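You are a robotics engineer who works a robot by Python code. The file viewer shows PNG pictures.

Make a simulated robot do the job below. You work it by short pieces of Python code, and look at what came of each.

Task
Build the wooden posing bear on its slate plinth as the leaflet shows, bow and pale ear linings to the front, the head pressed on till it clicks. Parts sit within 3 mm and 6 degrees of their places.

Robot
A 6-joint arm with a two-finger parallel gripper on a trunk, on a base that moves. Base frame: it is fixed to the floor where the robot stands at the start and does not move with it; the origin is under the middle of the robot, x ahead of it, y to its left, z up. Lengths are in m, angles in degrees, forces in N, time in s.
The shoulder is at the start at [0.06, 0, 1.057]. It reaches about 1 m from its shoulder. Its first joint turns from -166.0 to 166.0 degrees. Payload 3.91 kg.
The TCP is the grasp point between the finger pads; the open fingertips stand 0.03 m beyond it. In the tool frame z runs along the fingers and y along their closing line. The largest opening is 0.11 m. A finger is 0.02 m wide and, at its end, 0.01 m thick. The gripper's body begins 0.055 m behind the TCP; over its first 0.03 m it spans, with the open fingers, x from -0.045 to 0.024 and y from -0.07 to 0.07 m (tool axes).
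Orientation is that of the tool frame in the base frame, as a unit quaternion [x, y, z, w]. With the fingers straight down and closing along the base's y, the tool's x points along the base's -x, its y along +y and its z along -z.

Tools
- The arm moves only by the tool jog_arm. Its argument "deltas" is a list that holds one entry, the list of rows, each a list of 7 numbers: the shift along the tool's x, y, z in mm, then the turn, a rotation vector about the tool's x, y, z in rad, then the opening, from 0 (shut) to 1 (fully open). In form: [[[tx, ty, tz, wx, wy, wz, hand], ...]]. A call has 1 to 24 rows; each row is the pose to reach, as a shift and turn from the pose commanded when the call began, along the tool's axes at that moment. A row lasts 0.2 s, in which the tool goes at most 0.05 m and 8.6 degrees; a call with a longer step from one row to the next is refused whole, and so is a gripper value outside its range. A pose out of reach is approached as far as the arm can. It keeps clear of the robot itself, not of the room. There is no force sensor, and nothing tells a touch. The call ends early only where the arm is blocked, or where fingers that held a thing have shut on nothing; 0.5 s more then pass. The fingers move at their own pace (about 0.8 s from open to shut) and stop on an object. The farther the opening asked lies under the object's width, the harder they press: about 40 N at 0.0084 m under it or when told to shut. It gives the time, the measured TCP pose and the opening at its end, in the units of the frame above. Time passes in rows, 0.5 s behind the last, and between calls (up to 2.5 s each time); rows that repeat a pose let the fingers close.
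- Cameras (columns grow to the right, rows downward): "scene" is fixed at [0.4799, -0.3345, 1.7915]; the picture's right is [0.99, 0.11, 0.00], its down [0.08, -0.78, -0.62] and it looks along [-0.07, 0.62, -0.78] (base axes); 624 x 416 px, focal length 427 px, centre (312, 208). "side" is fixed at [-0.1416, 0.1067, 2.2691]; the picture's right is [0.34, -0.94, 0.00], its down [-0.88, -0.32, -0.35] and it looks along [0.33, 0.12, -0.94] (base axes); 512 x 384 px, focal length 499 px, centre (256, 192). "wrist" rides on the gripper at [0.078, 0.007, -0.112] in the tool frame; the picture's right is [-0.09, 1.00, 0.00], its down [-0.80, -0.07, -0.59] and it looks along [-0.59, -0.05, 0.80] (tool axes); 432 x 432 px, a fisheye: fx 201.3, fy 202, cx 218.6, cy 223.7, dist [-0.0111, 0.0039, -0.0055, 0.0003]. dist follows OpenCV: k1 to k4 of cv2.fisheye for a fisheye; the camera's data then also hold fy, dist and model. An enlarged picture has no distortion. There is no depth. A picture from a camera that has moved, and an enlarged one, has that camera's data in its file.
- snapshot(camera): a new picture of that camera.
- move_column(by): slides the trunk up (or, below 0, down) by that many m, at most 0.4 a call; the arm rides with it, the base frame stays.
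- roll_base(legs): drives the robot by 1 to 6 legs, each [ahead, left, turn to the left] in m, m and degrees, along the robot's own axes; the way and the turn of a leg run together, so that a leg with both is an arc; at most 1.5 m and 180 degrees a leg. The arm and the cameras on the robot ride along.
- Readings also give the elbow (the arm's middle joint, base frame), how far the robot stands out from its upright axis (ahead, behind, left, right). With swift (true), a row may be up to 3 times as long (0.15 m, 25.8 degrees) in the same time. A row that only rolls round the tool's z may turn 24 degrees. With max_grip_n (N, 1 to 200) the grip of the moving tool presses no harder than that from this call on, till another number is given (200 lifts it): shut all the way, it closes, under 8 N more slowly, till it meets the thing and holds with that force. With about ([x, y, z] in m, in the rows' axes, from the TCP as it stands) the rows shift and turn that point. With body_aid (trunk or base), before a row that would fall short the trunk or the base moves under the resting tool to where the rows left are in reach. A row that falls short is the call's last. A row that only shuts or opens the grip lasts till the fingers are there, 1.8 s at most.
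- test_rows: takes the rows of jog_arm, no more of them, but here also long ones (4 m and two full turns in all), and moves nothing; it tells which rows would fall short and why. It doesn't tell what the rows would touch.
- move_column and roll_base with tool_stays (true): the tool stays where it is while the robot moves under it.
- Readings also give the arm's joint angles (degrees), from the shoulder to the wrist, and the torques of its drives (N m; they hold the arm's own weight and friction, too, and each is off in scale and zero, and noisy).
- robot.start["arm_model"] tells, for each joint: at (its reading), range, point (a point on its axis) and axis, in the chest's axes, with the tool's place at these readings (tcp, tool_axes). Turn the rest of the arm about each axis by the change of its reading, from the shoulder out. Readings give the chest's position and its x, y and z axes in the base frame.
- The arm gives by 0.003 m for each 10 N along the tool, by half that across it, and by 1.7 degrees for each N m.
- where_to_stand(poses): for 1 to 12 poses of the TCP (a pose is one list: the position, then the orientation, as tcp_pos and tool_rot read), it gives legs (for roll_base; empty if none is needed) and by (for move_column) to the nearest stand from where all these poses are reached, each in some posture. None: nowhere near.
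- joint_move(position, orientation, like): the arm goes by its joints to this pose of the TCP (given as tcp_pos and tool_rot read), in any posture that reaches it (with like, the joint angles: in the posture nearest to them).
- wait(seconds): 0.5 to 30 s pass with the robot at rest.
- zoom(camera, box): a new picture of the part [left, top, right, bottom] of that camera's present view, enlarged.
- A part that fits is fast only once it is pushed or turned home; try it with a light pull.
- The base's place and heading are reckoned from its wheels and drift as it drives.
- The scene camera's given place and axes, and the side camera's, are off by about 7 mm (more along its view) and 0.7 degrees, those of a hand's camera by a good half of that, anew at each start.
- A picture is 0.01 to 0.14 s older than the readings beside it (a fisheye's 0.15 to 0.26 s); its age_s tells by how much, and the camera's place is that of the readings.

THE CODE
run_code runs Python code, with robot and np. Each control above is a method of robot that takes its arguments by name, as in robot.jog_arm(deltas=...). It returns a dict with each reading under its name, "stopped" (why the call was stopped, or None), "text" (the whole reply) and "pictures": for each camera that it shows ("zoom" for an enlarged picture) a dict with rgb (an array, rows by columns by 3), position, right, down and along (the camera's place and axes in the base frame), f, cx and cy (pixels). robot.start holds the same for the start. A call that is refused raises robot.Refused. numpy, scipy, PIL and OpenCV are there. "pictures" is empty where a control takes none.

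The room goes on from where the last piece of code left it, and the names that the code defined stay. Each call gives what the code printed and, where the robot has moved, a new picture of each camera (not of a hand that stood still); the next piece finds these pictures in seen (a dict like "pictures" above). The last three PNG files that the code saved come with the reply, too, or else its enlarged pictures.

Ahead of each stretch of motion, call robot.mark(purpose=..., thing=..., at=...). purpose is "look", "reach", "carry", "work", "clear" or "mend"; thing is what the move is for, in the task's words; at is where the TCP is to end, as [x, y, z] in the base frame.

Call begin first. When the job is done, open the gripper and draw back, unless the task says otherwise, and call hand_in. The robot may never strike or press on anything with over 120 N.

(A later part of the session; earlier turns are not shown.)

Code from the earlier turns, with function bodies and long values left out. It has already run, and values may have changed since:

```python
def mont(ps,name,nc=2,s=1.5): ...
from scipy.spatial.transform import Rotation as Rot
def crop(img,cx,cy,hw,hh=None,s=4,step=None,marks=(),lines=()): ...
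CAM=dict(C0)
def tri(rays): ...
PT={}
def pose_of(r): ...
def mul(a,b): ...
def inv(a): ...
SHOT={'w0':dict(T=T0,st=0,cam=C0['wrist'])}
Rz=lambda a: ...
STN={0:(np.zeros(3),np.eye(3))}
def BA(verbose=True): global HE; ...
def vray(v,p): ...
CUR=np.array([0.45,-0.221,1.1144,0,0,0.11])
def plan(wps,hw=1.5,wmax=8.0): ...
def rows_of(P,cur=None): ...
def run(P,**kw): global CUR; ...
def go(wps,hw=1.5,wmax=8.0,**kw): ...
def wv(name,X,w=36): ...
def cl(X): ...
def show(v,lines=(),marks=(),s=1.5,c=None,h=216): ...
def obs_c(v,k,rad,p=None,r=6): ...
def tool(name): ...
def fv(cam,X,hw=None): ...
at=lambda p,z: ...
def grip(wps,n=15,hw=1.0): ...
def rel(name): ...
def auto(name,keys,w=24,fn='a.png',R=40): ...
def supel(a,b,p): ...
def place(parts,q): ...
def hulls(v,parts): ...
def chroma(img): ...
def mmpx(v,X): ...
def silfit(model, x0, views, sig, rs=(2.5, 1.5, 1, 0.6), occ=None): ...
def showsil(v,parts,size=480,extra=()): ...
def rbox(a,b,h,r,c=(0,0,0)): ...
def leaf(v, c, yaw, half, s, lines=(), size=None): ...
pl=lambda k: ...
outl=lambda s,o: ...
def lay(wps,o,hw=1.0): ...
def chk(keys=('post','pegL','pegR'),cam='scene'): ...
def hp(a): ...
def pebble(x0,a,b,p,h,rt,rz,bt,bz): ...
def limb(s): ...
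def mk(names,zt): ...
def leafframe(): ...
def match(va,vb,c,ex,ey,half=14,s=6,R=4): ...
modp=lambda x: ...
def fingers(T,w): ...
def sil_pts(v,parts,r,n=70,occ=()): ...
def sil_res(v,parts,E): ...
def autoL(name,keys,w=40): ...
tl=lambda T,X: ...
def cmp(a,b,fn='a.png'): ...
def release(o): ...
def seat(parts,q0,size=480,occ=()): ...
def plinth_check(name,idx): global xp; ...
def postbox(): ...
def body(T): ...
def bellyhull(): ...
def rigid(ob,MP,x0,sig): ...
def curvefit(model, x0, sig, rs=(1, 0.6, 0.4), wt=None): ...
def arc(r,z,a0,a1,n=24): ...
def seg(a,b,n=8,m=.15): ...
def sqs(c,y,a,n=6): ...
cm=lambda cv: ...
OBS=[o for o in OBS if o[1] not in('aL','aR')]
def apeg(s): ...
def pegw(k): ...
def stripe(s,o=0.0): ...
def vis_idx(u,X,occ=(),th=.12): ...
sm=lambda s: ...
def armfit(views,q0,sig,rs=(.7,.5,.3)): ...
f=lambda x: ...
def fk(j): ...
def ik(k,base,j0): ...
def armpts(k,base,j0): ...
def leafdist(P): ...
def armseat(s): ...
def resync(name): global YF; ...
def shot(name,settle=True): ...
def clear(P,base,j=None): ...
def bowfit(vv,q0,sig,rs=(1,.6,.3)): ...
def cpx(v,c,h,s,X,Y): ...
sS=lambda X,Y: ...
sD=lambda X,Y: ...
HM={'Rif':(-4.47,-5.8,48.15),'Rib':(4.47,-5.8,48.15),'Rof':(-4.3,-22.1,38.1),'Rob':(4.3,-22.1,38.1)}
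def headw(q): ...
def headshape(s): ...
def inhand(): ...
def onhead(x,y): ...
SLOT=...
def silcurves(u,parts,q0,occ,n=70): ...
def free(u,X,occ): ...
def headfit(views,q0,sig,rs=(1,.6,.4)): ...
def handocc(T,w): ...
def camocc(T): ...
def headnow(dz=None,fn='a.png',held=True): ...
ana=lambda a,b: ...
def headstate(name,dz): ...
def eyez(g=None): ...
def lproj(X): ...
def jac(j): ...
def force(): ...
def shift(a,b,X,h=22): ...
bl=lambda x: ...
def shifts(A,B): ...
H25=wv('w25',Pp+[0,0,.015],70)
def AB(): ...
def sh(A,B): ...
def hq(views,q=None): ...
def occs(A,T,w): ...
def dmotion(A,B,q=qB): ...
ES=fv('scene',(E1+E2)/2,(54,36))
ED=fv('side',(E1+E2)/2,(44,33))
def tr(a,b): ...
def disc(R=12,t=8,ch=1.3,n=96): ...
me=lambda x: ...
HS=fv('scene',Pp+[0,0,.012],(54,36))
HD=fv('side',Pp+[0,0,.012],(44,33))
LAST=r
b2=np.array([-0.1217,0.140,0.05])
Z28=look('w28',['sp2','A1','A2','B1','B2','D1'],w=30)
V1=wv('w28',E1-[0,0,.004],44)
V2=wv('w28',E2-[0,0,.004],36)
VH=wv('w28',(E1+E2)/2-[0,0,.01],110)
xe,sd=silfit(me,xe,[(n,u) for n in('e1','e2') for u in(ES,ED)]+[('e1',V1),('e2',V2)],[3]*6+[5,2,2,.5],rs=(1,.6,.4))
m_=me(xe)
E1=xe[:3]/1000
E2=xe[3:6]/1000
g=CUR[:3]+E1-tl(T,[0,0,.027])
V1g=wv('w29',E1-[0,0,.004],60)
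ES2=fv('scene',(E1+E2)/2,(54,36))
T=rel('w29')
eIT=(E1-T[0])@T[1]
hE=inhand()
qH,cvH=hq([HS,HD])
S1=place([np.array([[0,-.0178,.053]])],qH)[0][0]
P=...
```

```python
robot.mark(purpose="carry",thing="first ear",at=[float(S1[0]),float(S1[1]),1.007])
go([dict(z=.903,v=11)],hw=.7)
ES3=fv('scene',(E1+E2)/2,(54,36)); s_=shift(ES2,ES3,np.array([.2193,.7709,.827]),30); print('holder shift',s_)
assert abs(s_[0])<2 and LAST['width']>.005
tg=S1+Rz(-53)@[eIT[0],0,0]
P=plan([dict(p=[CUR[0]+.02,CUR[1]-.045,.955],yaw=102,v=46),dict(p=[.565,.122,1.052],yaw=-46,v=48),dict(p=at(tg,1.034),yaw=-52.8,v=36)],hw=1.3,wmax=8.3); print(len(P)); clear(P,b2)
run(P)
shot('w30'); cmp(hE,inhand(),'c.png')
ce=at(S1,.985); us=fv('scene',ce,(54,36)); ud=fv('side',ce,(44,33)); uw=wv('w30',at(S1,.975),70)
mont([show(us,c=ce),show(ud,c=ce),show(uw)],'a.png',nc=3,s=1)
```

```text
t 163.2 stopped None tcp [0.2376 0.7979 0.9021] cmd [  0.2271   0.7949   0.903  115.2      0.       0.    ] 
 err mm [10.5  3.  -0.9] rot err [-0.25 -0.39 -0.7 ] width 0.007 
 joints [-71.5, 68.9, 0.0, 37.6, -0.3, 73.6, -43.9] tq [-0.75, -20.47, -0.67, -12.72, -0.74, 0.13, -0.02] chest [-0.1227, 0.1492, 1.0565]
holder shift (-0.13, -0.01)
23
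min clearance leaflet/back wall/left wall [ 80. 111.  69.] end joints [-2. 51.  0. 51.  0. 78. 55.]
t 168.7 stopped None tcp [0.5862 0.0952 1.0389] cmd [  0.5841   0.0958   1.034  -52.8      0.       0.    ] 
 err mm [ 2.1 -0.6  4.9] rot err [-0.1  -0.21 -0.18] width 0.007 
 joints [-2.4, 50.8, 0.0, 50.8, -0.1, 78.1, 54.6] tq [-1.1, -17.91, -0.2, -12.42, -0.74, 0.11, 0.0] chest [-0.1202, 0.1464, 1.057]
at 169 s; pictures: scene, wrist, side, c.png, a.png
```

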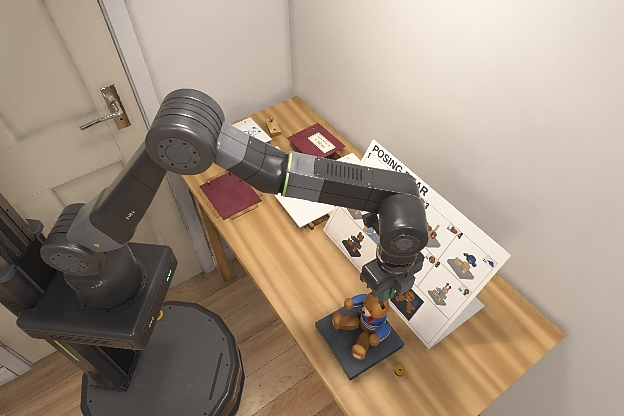

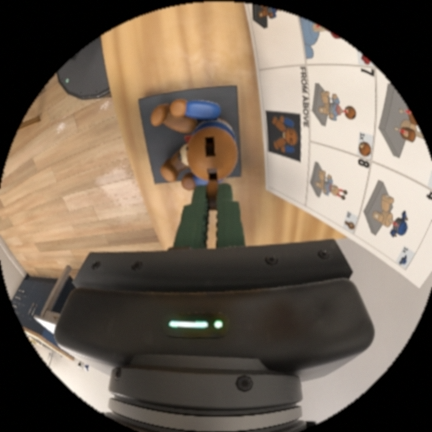

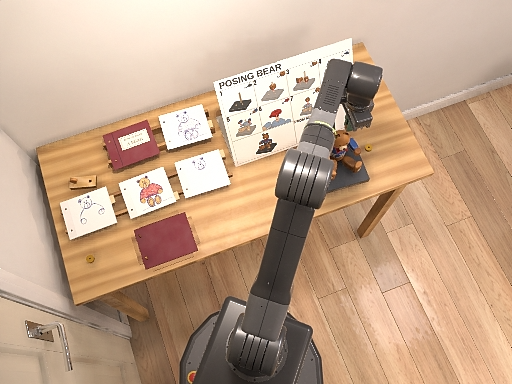

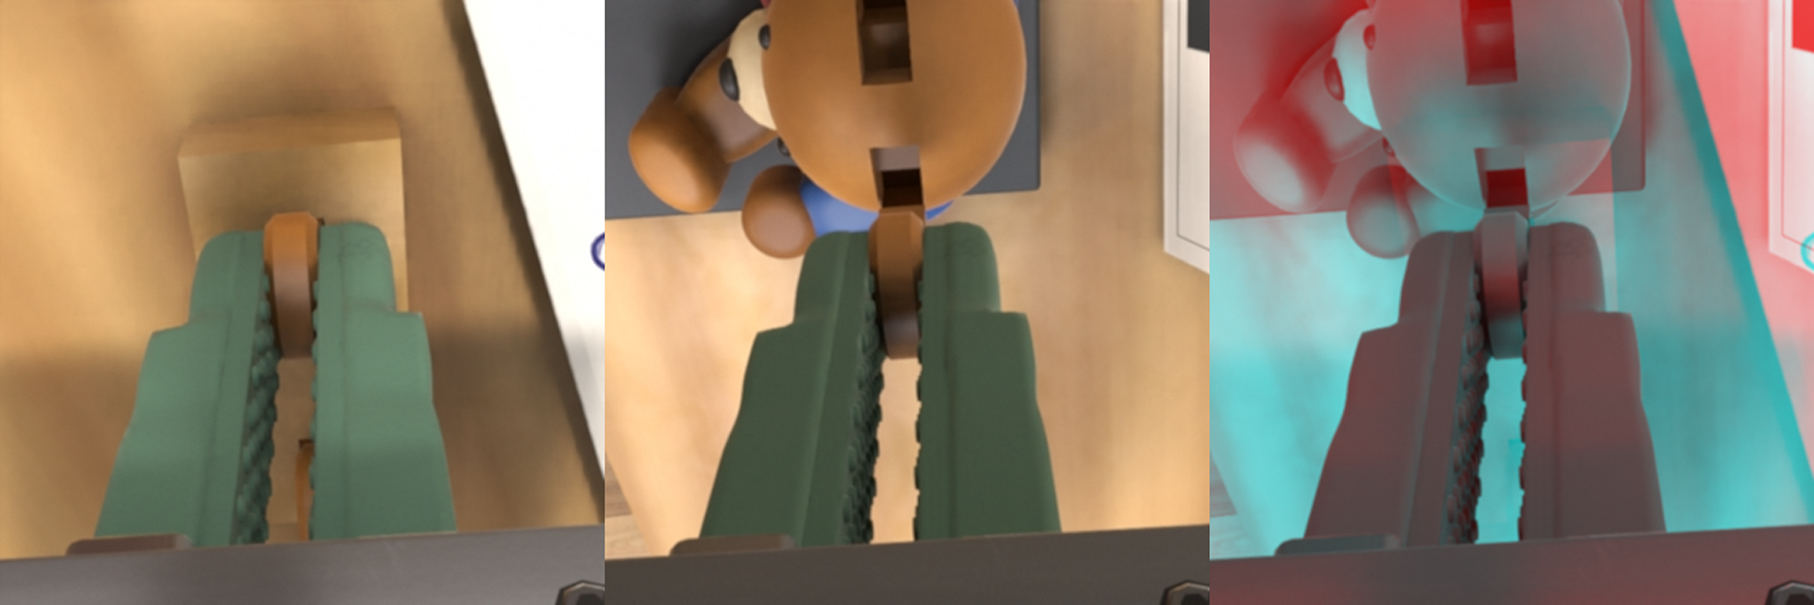

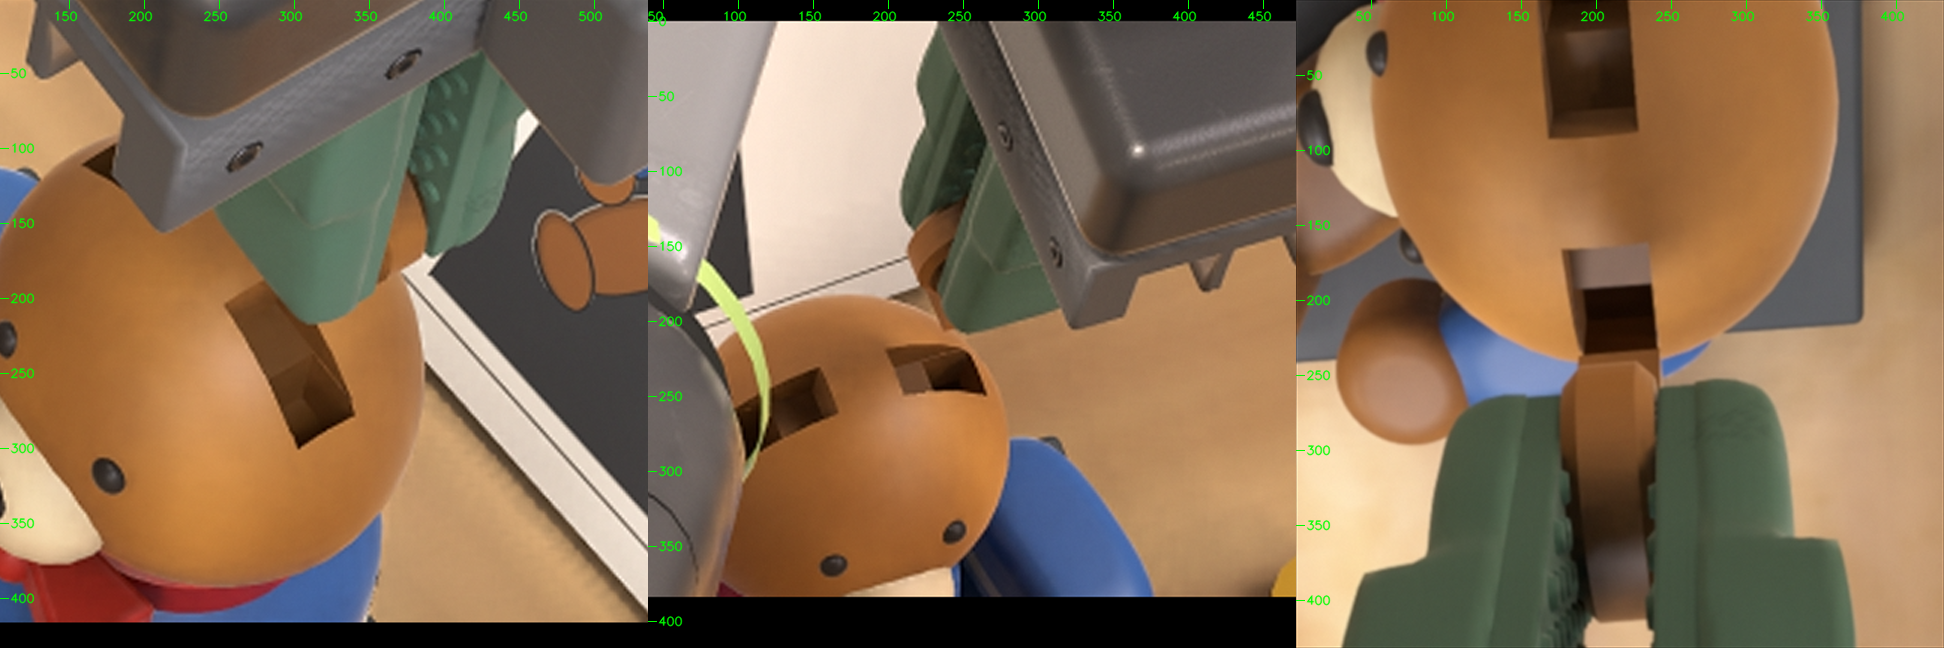

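```python
ST=max(STN)+1; STN[ST]=STN[0]; SHOT['w30']['st']=ST
SHOT['w30']['T']=(CUR[:3]+[0,0,.0049],SHOT['w30']['T'][1]); CAM['w30']=mul(SHOT['w30']['T'],HE)
auto('w30',['qTL','qTR','qBR','qBL'],w=30,fn='b.png',R=60); BA(False); rel('w30'); autoL('w30',['Lfrom','L7','L8','L4']); BA(False); T=rel('w30'); Pp=PT['post']
qH,cvH=hq([HS,HD])
uh=wv('w30',Pp+[0,0,.012],76); uh['occ']=fingers(T,.007)+[tl(T,rbox(26,10,50,1,(0,0,38)))]
qW,cvW=hq([uh,HS,HD],qH)
qW1,sd,cv1=headfit([uh],qW,[2,2,2,1,1,1],(.6,.3)); print('wrist only - fixed',(qW1-qH).round(2),sd.round(2))
mont([show(uh,[X for w_,X in cvW if w_ is uh],s=2.2)],'a.png',nc=1,s=1)
```

```text
qTL [-0.6896  0.4213]
qTR [-0.2315  0.7088]
qBR [-0.3313 -0.3058]
qBL [-0.0791 -0.7613]
w30 tool [0.5832 0.0993 1.0393] minus cmd [-0.8925  3.5395  5.3485] rot [ 0.0444 -0.2115  0.4095]
Lfrom 0.98 [0.05 0.05 0.12]
L7 0.97 [0.05 0.07 0.14]
L8 0.97 [0.03 0.02 0.06]
L4 0.98 [0.03 0.02 0.06]
w30 tool [0.5832 0.0993 1.0394] minus cmd [-0.8968  3.5691  5.431 ] rot [ 0.041  -0.2051  0.4008]
rms 0.95
rms 0.84
  centre rel [0.13 0.15 1.63] ang [0.28 0.06 0.35] sd [0.05 0.06 0.05 0.07 0.08 0.07]
rms 1.02
rms 0.91
  centre rel [0.21 0.25 1.68] ang [0.5  0.37 0.12] sd [0.04 0.04 0.04 0.06 0.07 0.06]
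rms 0.82
wrist only - fixed [-0.15  0.66  1.72  0.3   0.33 -0.26] [0.05 0.05 0.14 0.1  0.09 0.08]
at 169 s; pictures: b.png, a.png
```

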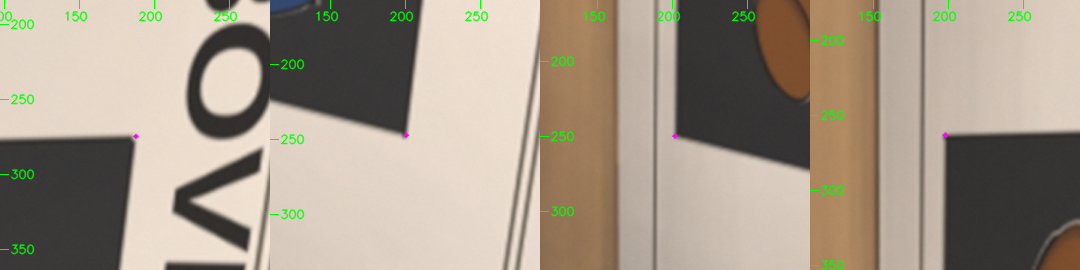

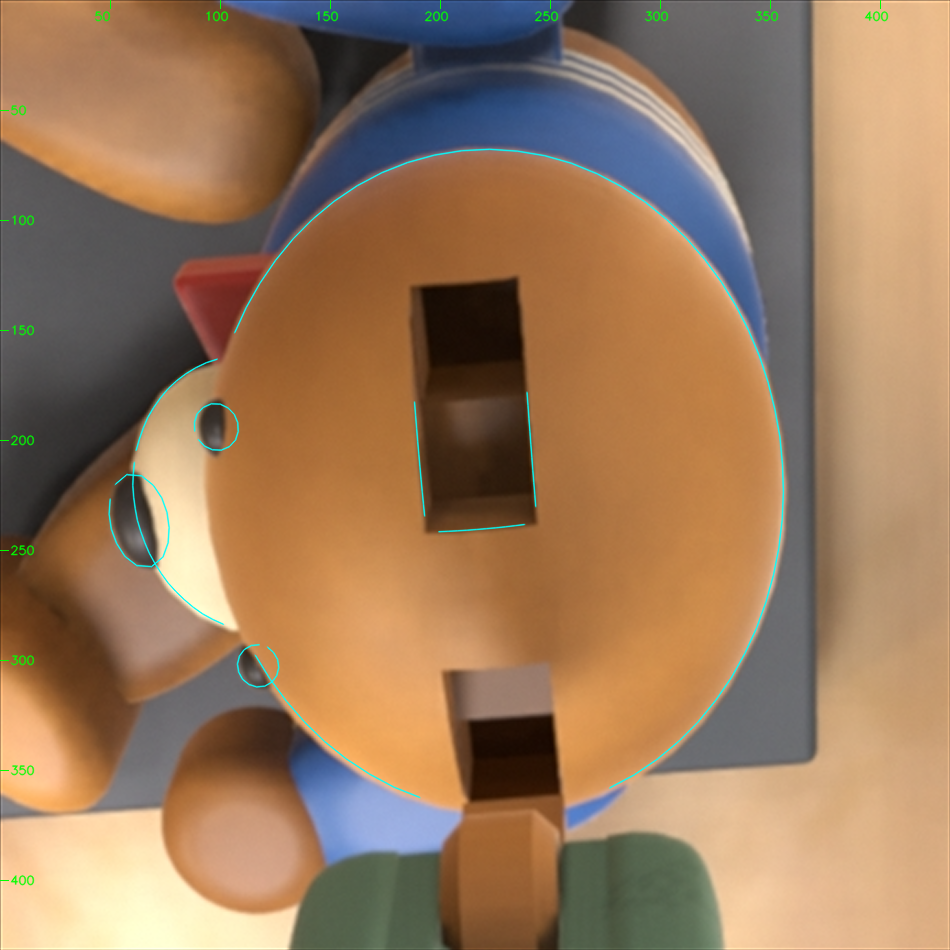

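```python
def tohead(X,q): 
    R=Rz(q[3])@Rot.from_rotvec([q[4],q[5],0],degrees=True).as_matrix(); return (X*1000-q[:3])@R
def hp_(x,q=None): return place([np.atleast_2d(x)/1000],qW if q is None else q)[0]
def box_lines(cx,cy,a,b,zs): return [np.array([[cx+sx*a/2,cy+sy*b/2,z] for sx,sy in((-1,-1),(1,-1),(1,1),(-1,1),(-1,-1))]) for z in zs]
T29=tool('w29'); EH=mul(inv(T29),(E1,Rz(205.25)))   # ear frame in tool
Te=mul(T,EH); print('ear centre in head',tohead(Te[0],qW),'stem tip',tohead(tl(Te,[0,0,-.026]),qW),'rot',Rot.from_matrix(Rz(qW[3]).T@Te[1]).as_rotvec(degrees=True))
D_=disc(11.4,7.9,1.45)
def earlines(Te,L=26): return [tl(Te,cl(D_[i*96:i*96+96])) for i in(1,2)]+[(tl(Te,b/1000),(255,0,0)) for b in box_lines(0,0,7.9,7.9,[-L])]
hl=lambda s:[(hp_(b),(255,255,0)) for b in box_lines(0,s*17.75,8.9,8.9,[38.2])]
uz=wv('w30',tl(Te,[0,0,-.022]),36)
mont([show(us,earlines(Te)+hl(-1),c=ce,s=3,h=108),show(ud,earlines(Te)+hl(-1),c=ce,s=3,h=108),show(uz,earlines(Te)+hl(-1)),show(HS,hl(-1)+hl(1),c=hp_([0,-5,42])[0],s=3,h=108),show(HD,hl(-1)+hl(1),c=hp_([0,0,42])[0],s=3,h=108),show(uz)],'a.png',nc=3,s=1)
print(HM)
```

```text
ear centre in head [  1.4314 -14.1913  85.2833] stem tip [  1.6504 -14.5703  59.287 ] rot [-0.4657 -0.36    0.1045]
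{'Rif': (-4.47, -5.8, 48.15), 'Rib': (4.47, -5.8, 48.15), 'Rof': (-4.3, -22.1, 38.1), 'Rob': (4.3, -22.1, 38.1), 'Lif': (-4.47, 5.8, 48.15), 'Lib': (4.47, 5.8, 48.15), 'Lof': (-4.3, 22.1, 38.1), 'Lob': (4.3, 22.1, 38.1)}
at 169 s; pictures: a.png
```

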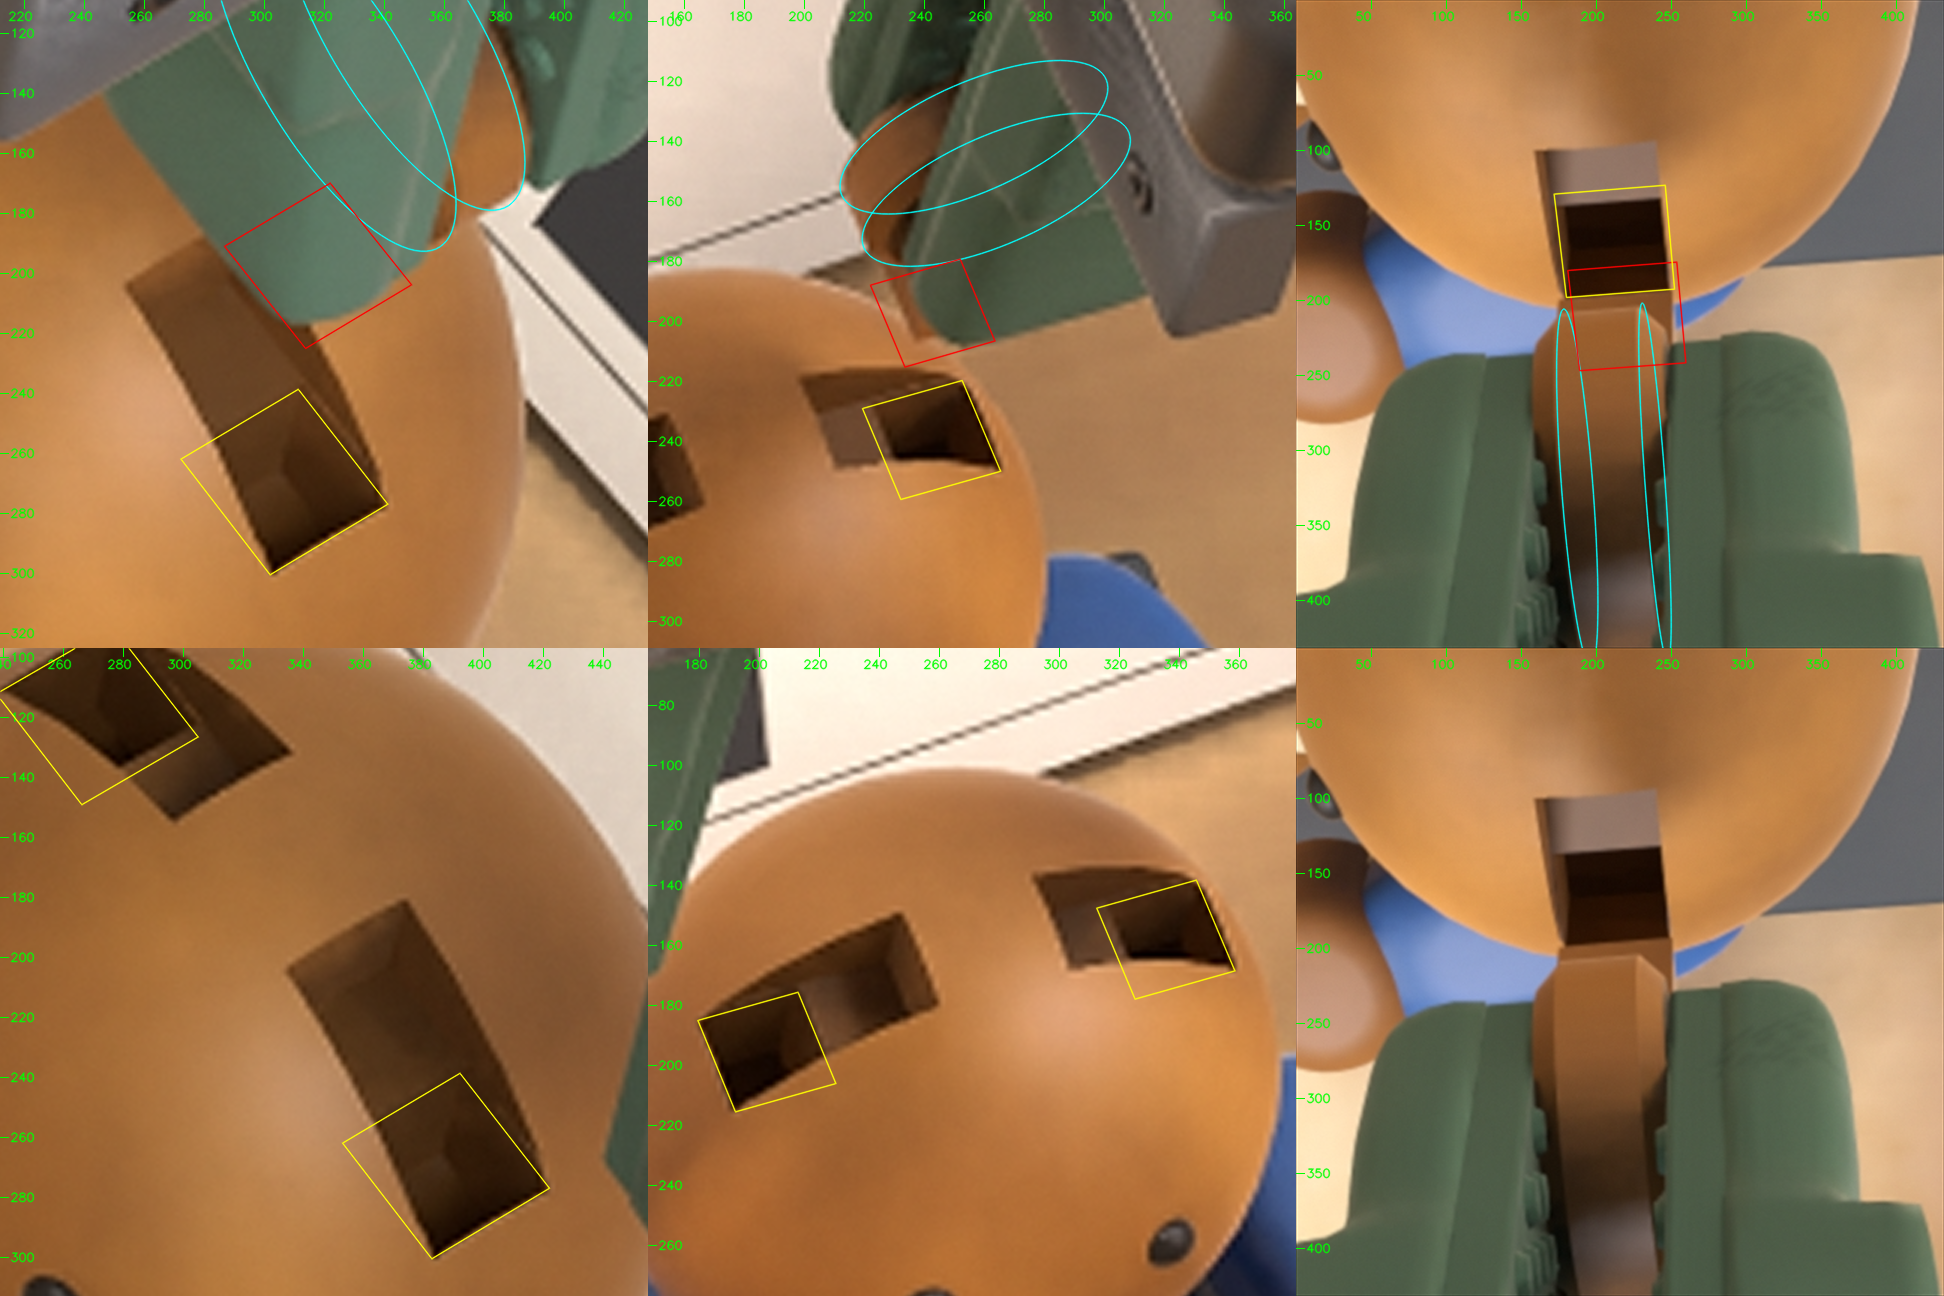

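```python
def onplane(v,p,X0,n): o,d=vray(v,np.array(p,float)); return o+d*((X0-o)@n)/(d@n)
nx=Rz(qW[3])[:,0]; ny=Rz(qW[3])[:,1]
X,e=tri([vray(uz,np.array([175.5,198.7])),vray(ud,np.array([236.8,207.2]))]); print('stem front corner',tohead(X,qW),e,'in ear',(X-Te[0])@Te[1]*1000)
for p in((175.5,198.7),(250.8,193.5)): Y=onplane(uz,p,tl(Te,[0,.00395,0]),Te[1][:,1]); print((Y-Te[0])@Te[1]*1000)
# ledge edge: joint fit (y,z) of straight edges along x
def edge_model(x): return [(u,hp_(np.c_[np.linspace(*r,14),np.full(14,s*x[0]),np.full(14,x[1])])) for u,s,r in((uz,-1,(-3.3,3.3)),(HD,-1,(-.5,3.5)),(HS,1,(0,3.5)),(HD,1,(-.5,3.5)),(uh,1,(-3.3,3.3)),(H25,-1,(-.5,3.5)),(H25,1,(-.5,3.5)))]
x_,sd=curvefit(edge_model,[13.5,40],[2,3],rs=(1.2,.6,.3)); print('ledge',x_,sd)
em=edge_model(x_)
def edge_model2(x): return [(u,hp_(np.c_[np.linspace(*r,14),np.full(14,s*x[0]),x[1]-.028*np.linspace(*r,14)**2])) for u,s,r in((HD,-1,(-3.3,3.3)),(HS,-1,(-3.3,3.3)),(HS,1,(-3.3,3.3)),(HD,1,(-3.3,3.3)),(uh,1,(-3.3,3.3)),(H25,-1,(-3.3,3.3)),(H25,1,(-3.3,3.3)))]
x2,sd=curvefit(edge_model2,[22.1,38.6],[2,3],rs=(1.2,.6,.3)); print('outer',x2,sd); em+=edge_model2(x2)
mont([show(u,[X for w_,X in em if w_ is u],c=hp_([0,0,42])[0] if u is not uz else None,s=2,h=162) for u in(uz,HD,HS,uh,H25)]+[crop(ud['rgb'],240,180,54,s=6)],'a.png',nc=3,s=1)
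```

```text
stem front corner [ -2.7029 -10.3747  64.314 ] [np.float64(0.013305281226450581), np.float64(0.013305281226610668)] in ear [ -4.303    4.1294 -20.8759]
[ -4.3386   3.95   -21.2555]
[  3.6671   3.95   -21.1251]
rms 0.81
ledge [13.6131 39.7996] [0.0187 0.0555]
rms 0.79
outer [22.2636 38.775 ] [0.0185 0.0582]
at 169 s; pictures: a.png
```

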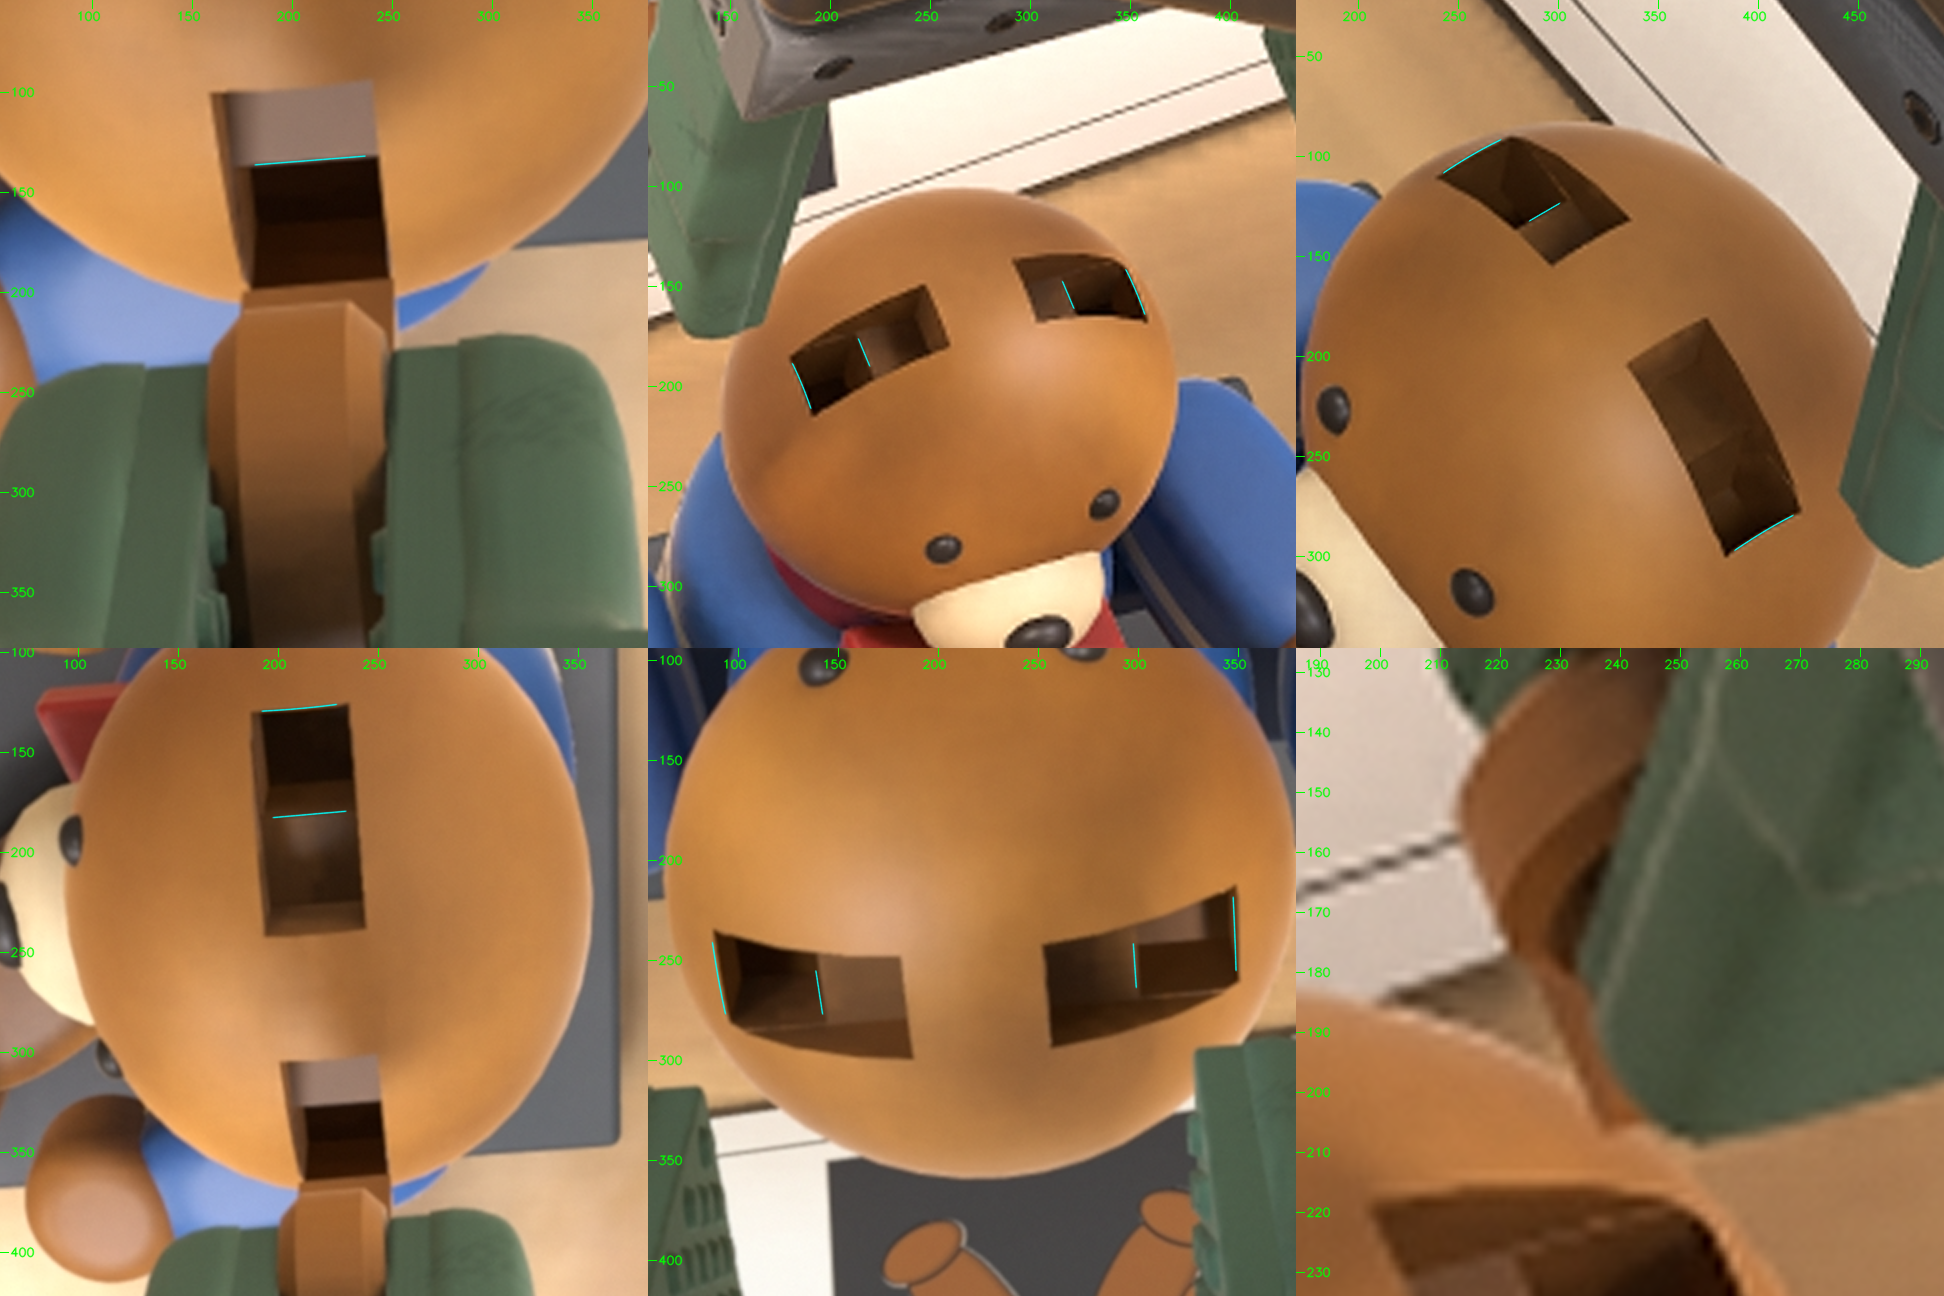

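```python
EH=mul(EH,(np.array([-.0003,.0002,0]),np.eye(3)))
Rh=Rz(qW[3])
go([dict(d=Rh@np.array([-1.3,-3.56,-9])/1000,v=7),dict(d=[0,0,-.006],v=6)],hw=.7)
off30=T[0]-SHOT['w30']['cmd'][:3]
def earstate(name,s,lm=('qTL','qTR','qBR','qBL'),ll=('Lfrom','L7','L8'),settle=True):
    global T,Te,us,ud,uz
    shot(name,settle); SHOT[name]['T']=(CUR[:3]+[0,0,pose_of(LAST)[0][2]-CUR[2]],SHOT[name]['T'][1]); CAM[name]=mul(mul(STN[ST],SHOT[name]['T']),HE)
    auto(name,lm,w=30,fn=None,R=40); autoL(name,ll); BA(False); T=rel(name); Te=mul(T,EH)
    print('ear centre in head',tohead(Te[0],qW).round(2),'stem tip',tohead(tl(Te,[0,0,-.021]),qW).round(2),'rot',Rot.from_matrix(Rz(qW[3]).T@Te[1]).as_rotvec(degrees=True).round(2))
    ce=tl(Te,[0,0,-.015]); us=fv('scene',ce,(54,36)); ud=fv('side',ce,(44,33)); uz=wv(name,tl(Te,[0,0,-.022]),36)
    H_=[(hp_(b),(255,255,0)) for b in box_lines(0,s*17.93,8.65,8.65,[39.8])]+[(X,(0,255,0)) for X in place(SLOT,qW)]
    mont([show(us,earlines(Te,21)+H_,c=ce,s=3,h=108),show(ud,earlines(Te,21)+H_,c=ce,s=3,h=108),show(uz,earlines(Te,21)+H_),show(us,c=ce,s=3,h=108),show(ud,c=ce,s=3,h=108),show(uz)],'a.png',nc=3,s=1)
earstate('w31',-1)
```

```text
t 170.3 stopped None tcp [0.5873 0.0931 1.0236] cmd [  0.5852   0.0921   1.019  -52.8      0.       0.    ] 
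 err mm [2.1 1.  4.6] rot err [ 0.   -0.26 -0.28] width 0.007 
 joints [-2.1, 51.9, 0.0, 51.5, -0.1, 76.4, 54.3] tq [-0.41, -17.94, -0.19, -12.62, -0.76, -0.01, -0.03] chest [-0.1201, 0.1464, 1.057]
qTL [-0.4808  0.461 ]
qTR [-0.0246 -0.506 ]
qBR [0.3973 0.3763]
qBL [0.0274 0.5111]
Lfrom 0.98 [0.47 0.   0.62]
L7 0.96 [0.37 0.04 0.52]
L8 0.97 [0.01 0.36 0.42]
w31 tool [0.585  0.0961 1.0231] minus cmd [-0.1784  3.9221  4.1102] rot [ 0.019  -0.1744  0.3827]
ear centre in head [  0.63 -17.81  68.98] stem tip [  0.8  -18.12  47.98] rot [-0.46 -0.32  0.09]
at 171 s; pictures: scene, wrist, side, a.png
```

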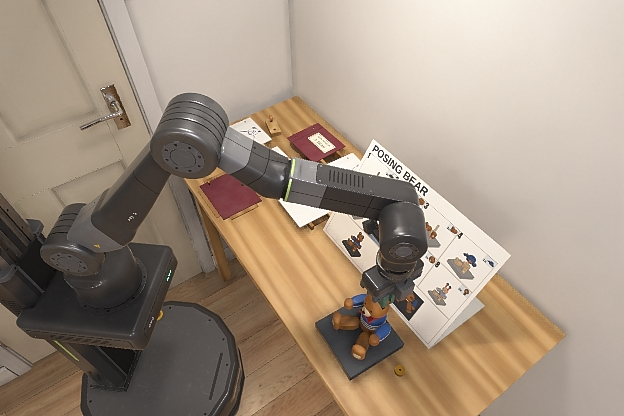

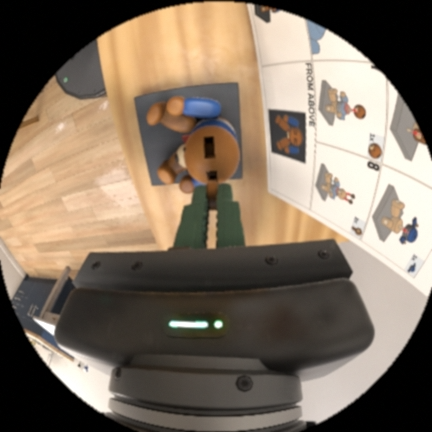

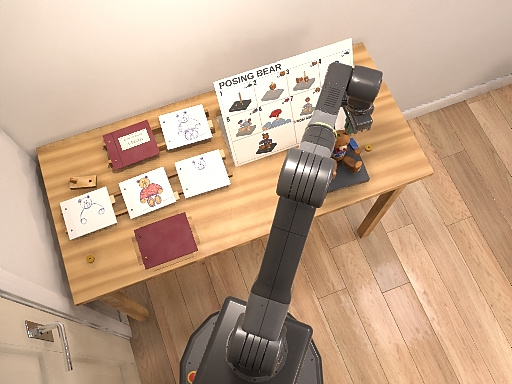

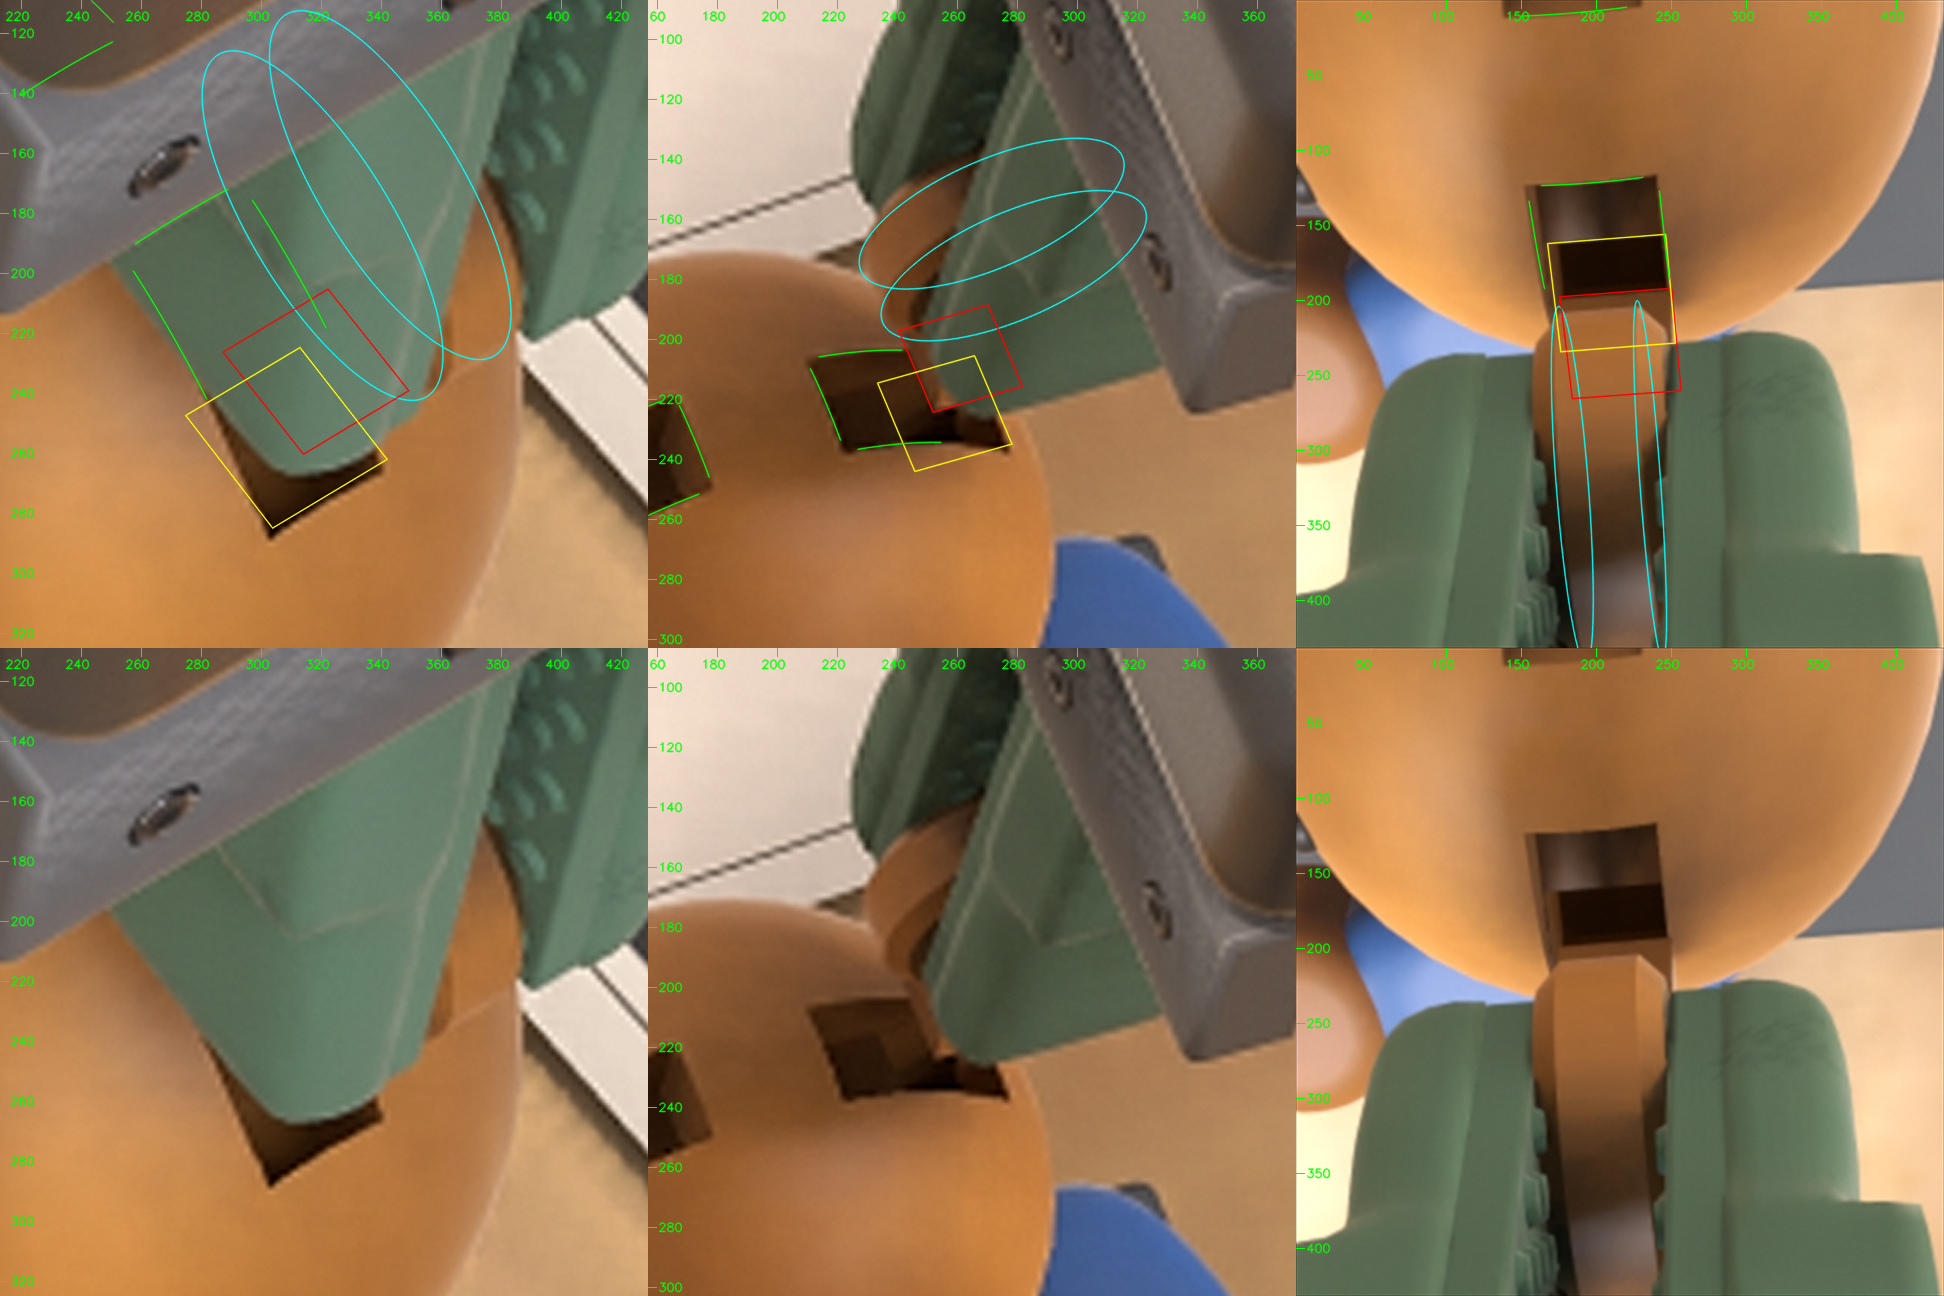

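```python
hE=inhand()
go([dict(d=Rh@np.array([-.85,.25,-1.5])/1000,v=2),dict(d=[0,0,-.010],v=3.5)],hw=.6)
earstate('w32',-1); cmp(hE,inhand(),'b.png')
```

```text
t 172.0 stopped None tcp [0.5872 0.0923 1.0115] cmd [  0.5844   0.0918   1.0075 -52.8      0.       0.    ] 
 err mm [2.8 0.5 4. ] rot err [ 0.05 -0.15 -0.28] width 0.007 
 joints [-2.0, 52.5, 0.0, 52.4, -0.1, 74.9, 54.3] tq [-0.76, -18.31, -0.1, -12.22, -0.76, -0.04, 0.0] chest [-0.1201, 0.1464, 1.057]
qTL [-0.1229 -0.1364]
qTR [-0.0372 -0.0112]
qBR [ 0.4297 -0.1926]
qBL [ 0.2507 -0.0266]
Lfrom 0.98 [ 0.36 -0.09  0.37]
L7 0.96 [ 0.3  -0.04  0.35]
L8 0.97 [0.13 0.19 0.37]
w32 tool [0.5844 0.0957 1.0114] minus cmd [0.0528 3.8577 3.8678] rot [ 0.021  -0.1953  0.3602]
ear centre in head [ -0.04 -17.84  57.24] stem tip [  0.13 -18.15  36.24] rot [-0.48 -0.34  0.06]
at 173 s; pictures: scene, wrist, side, a.png, b.png
```

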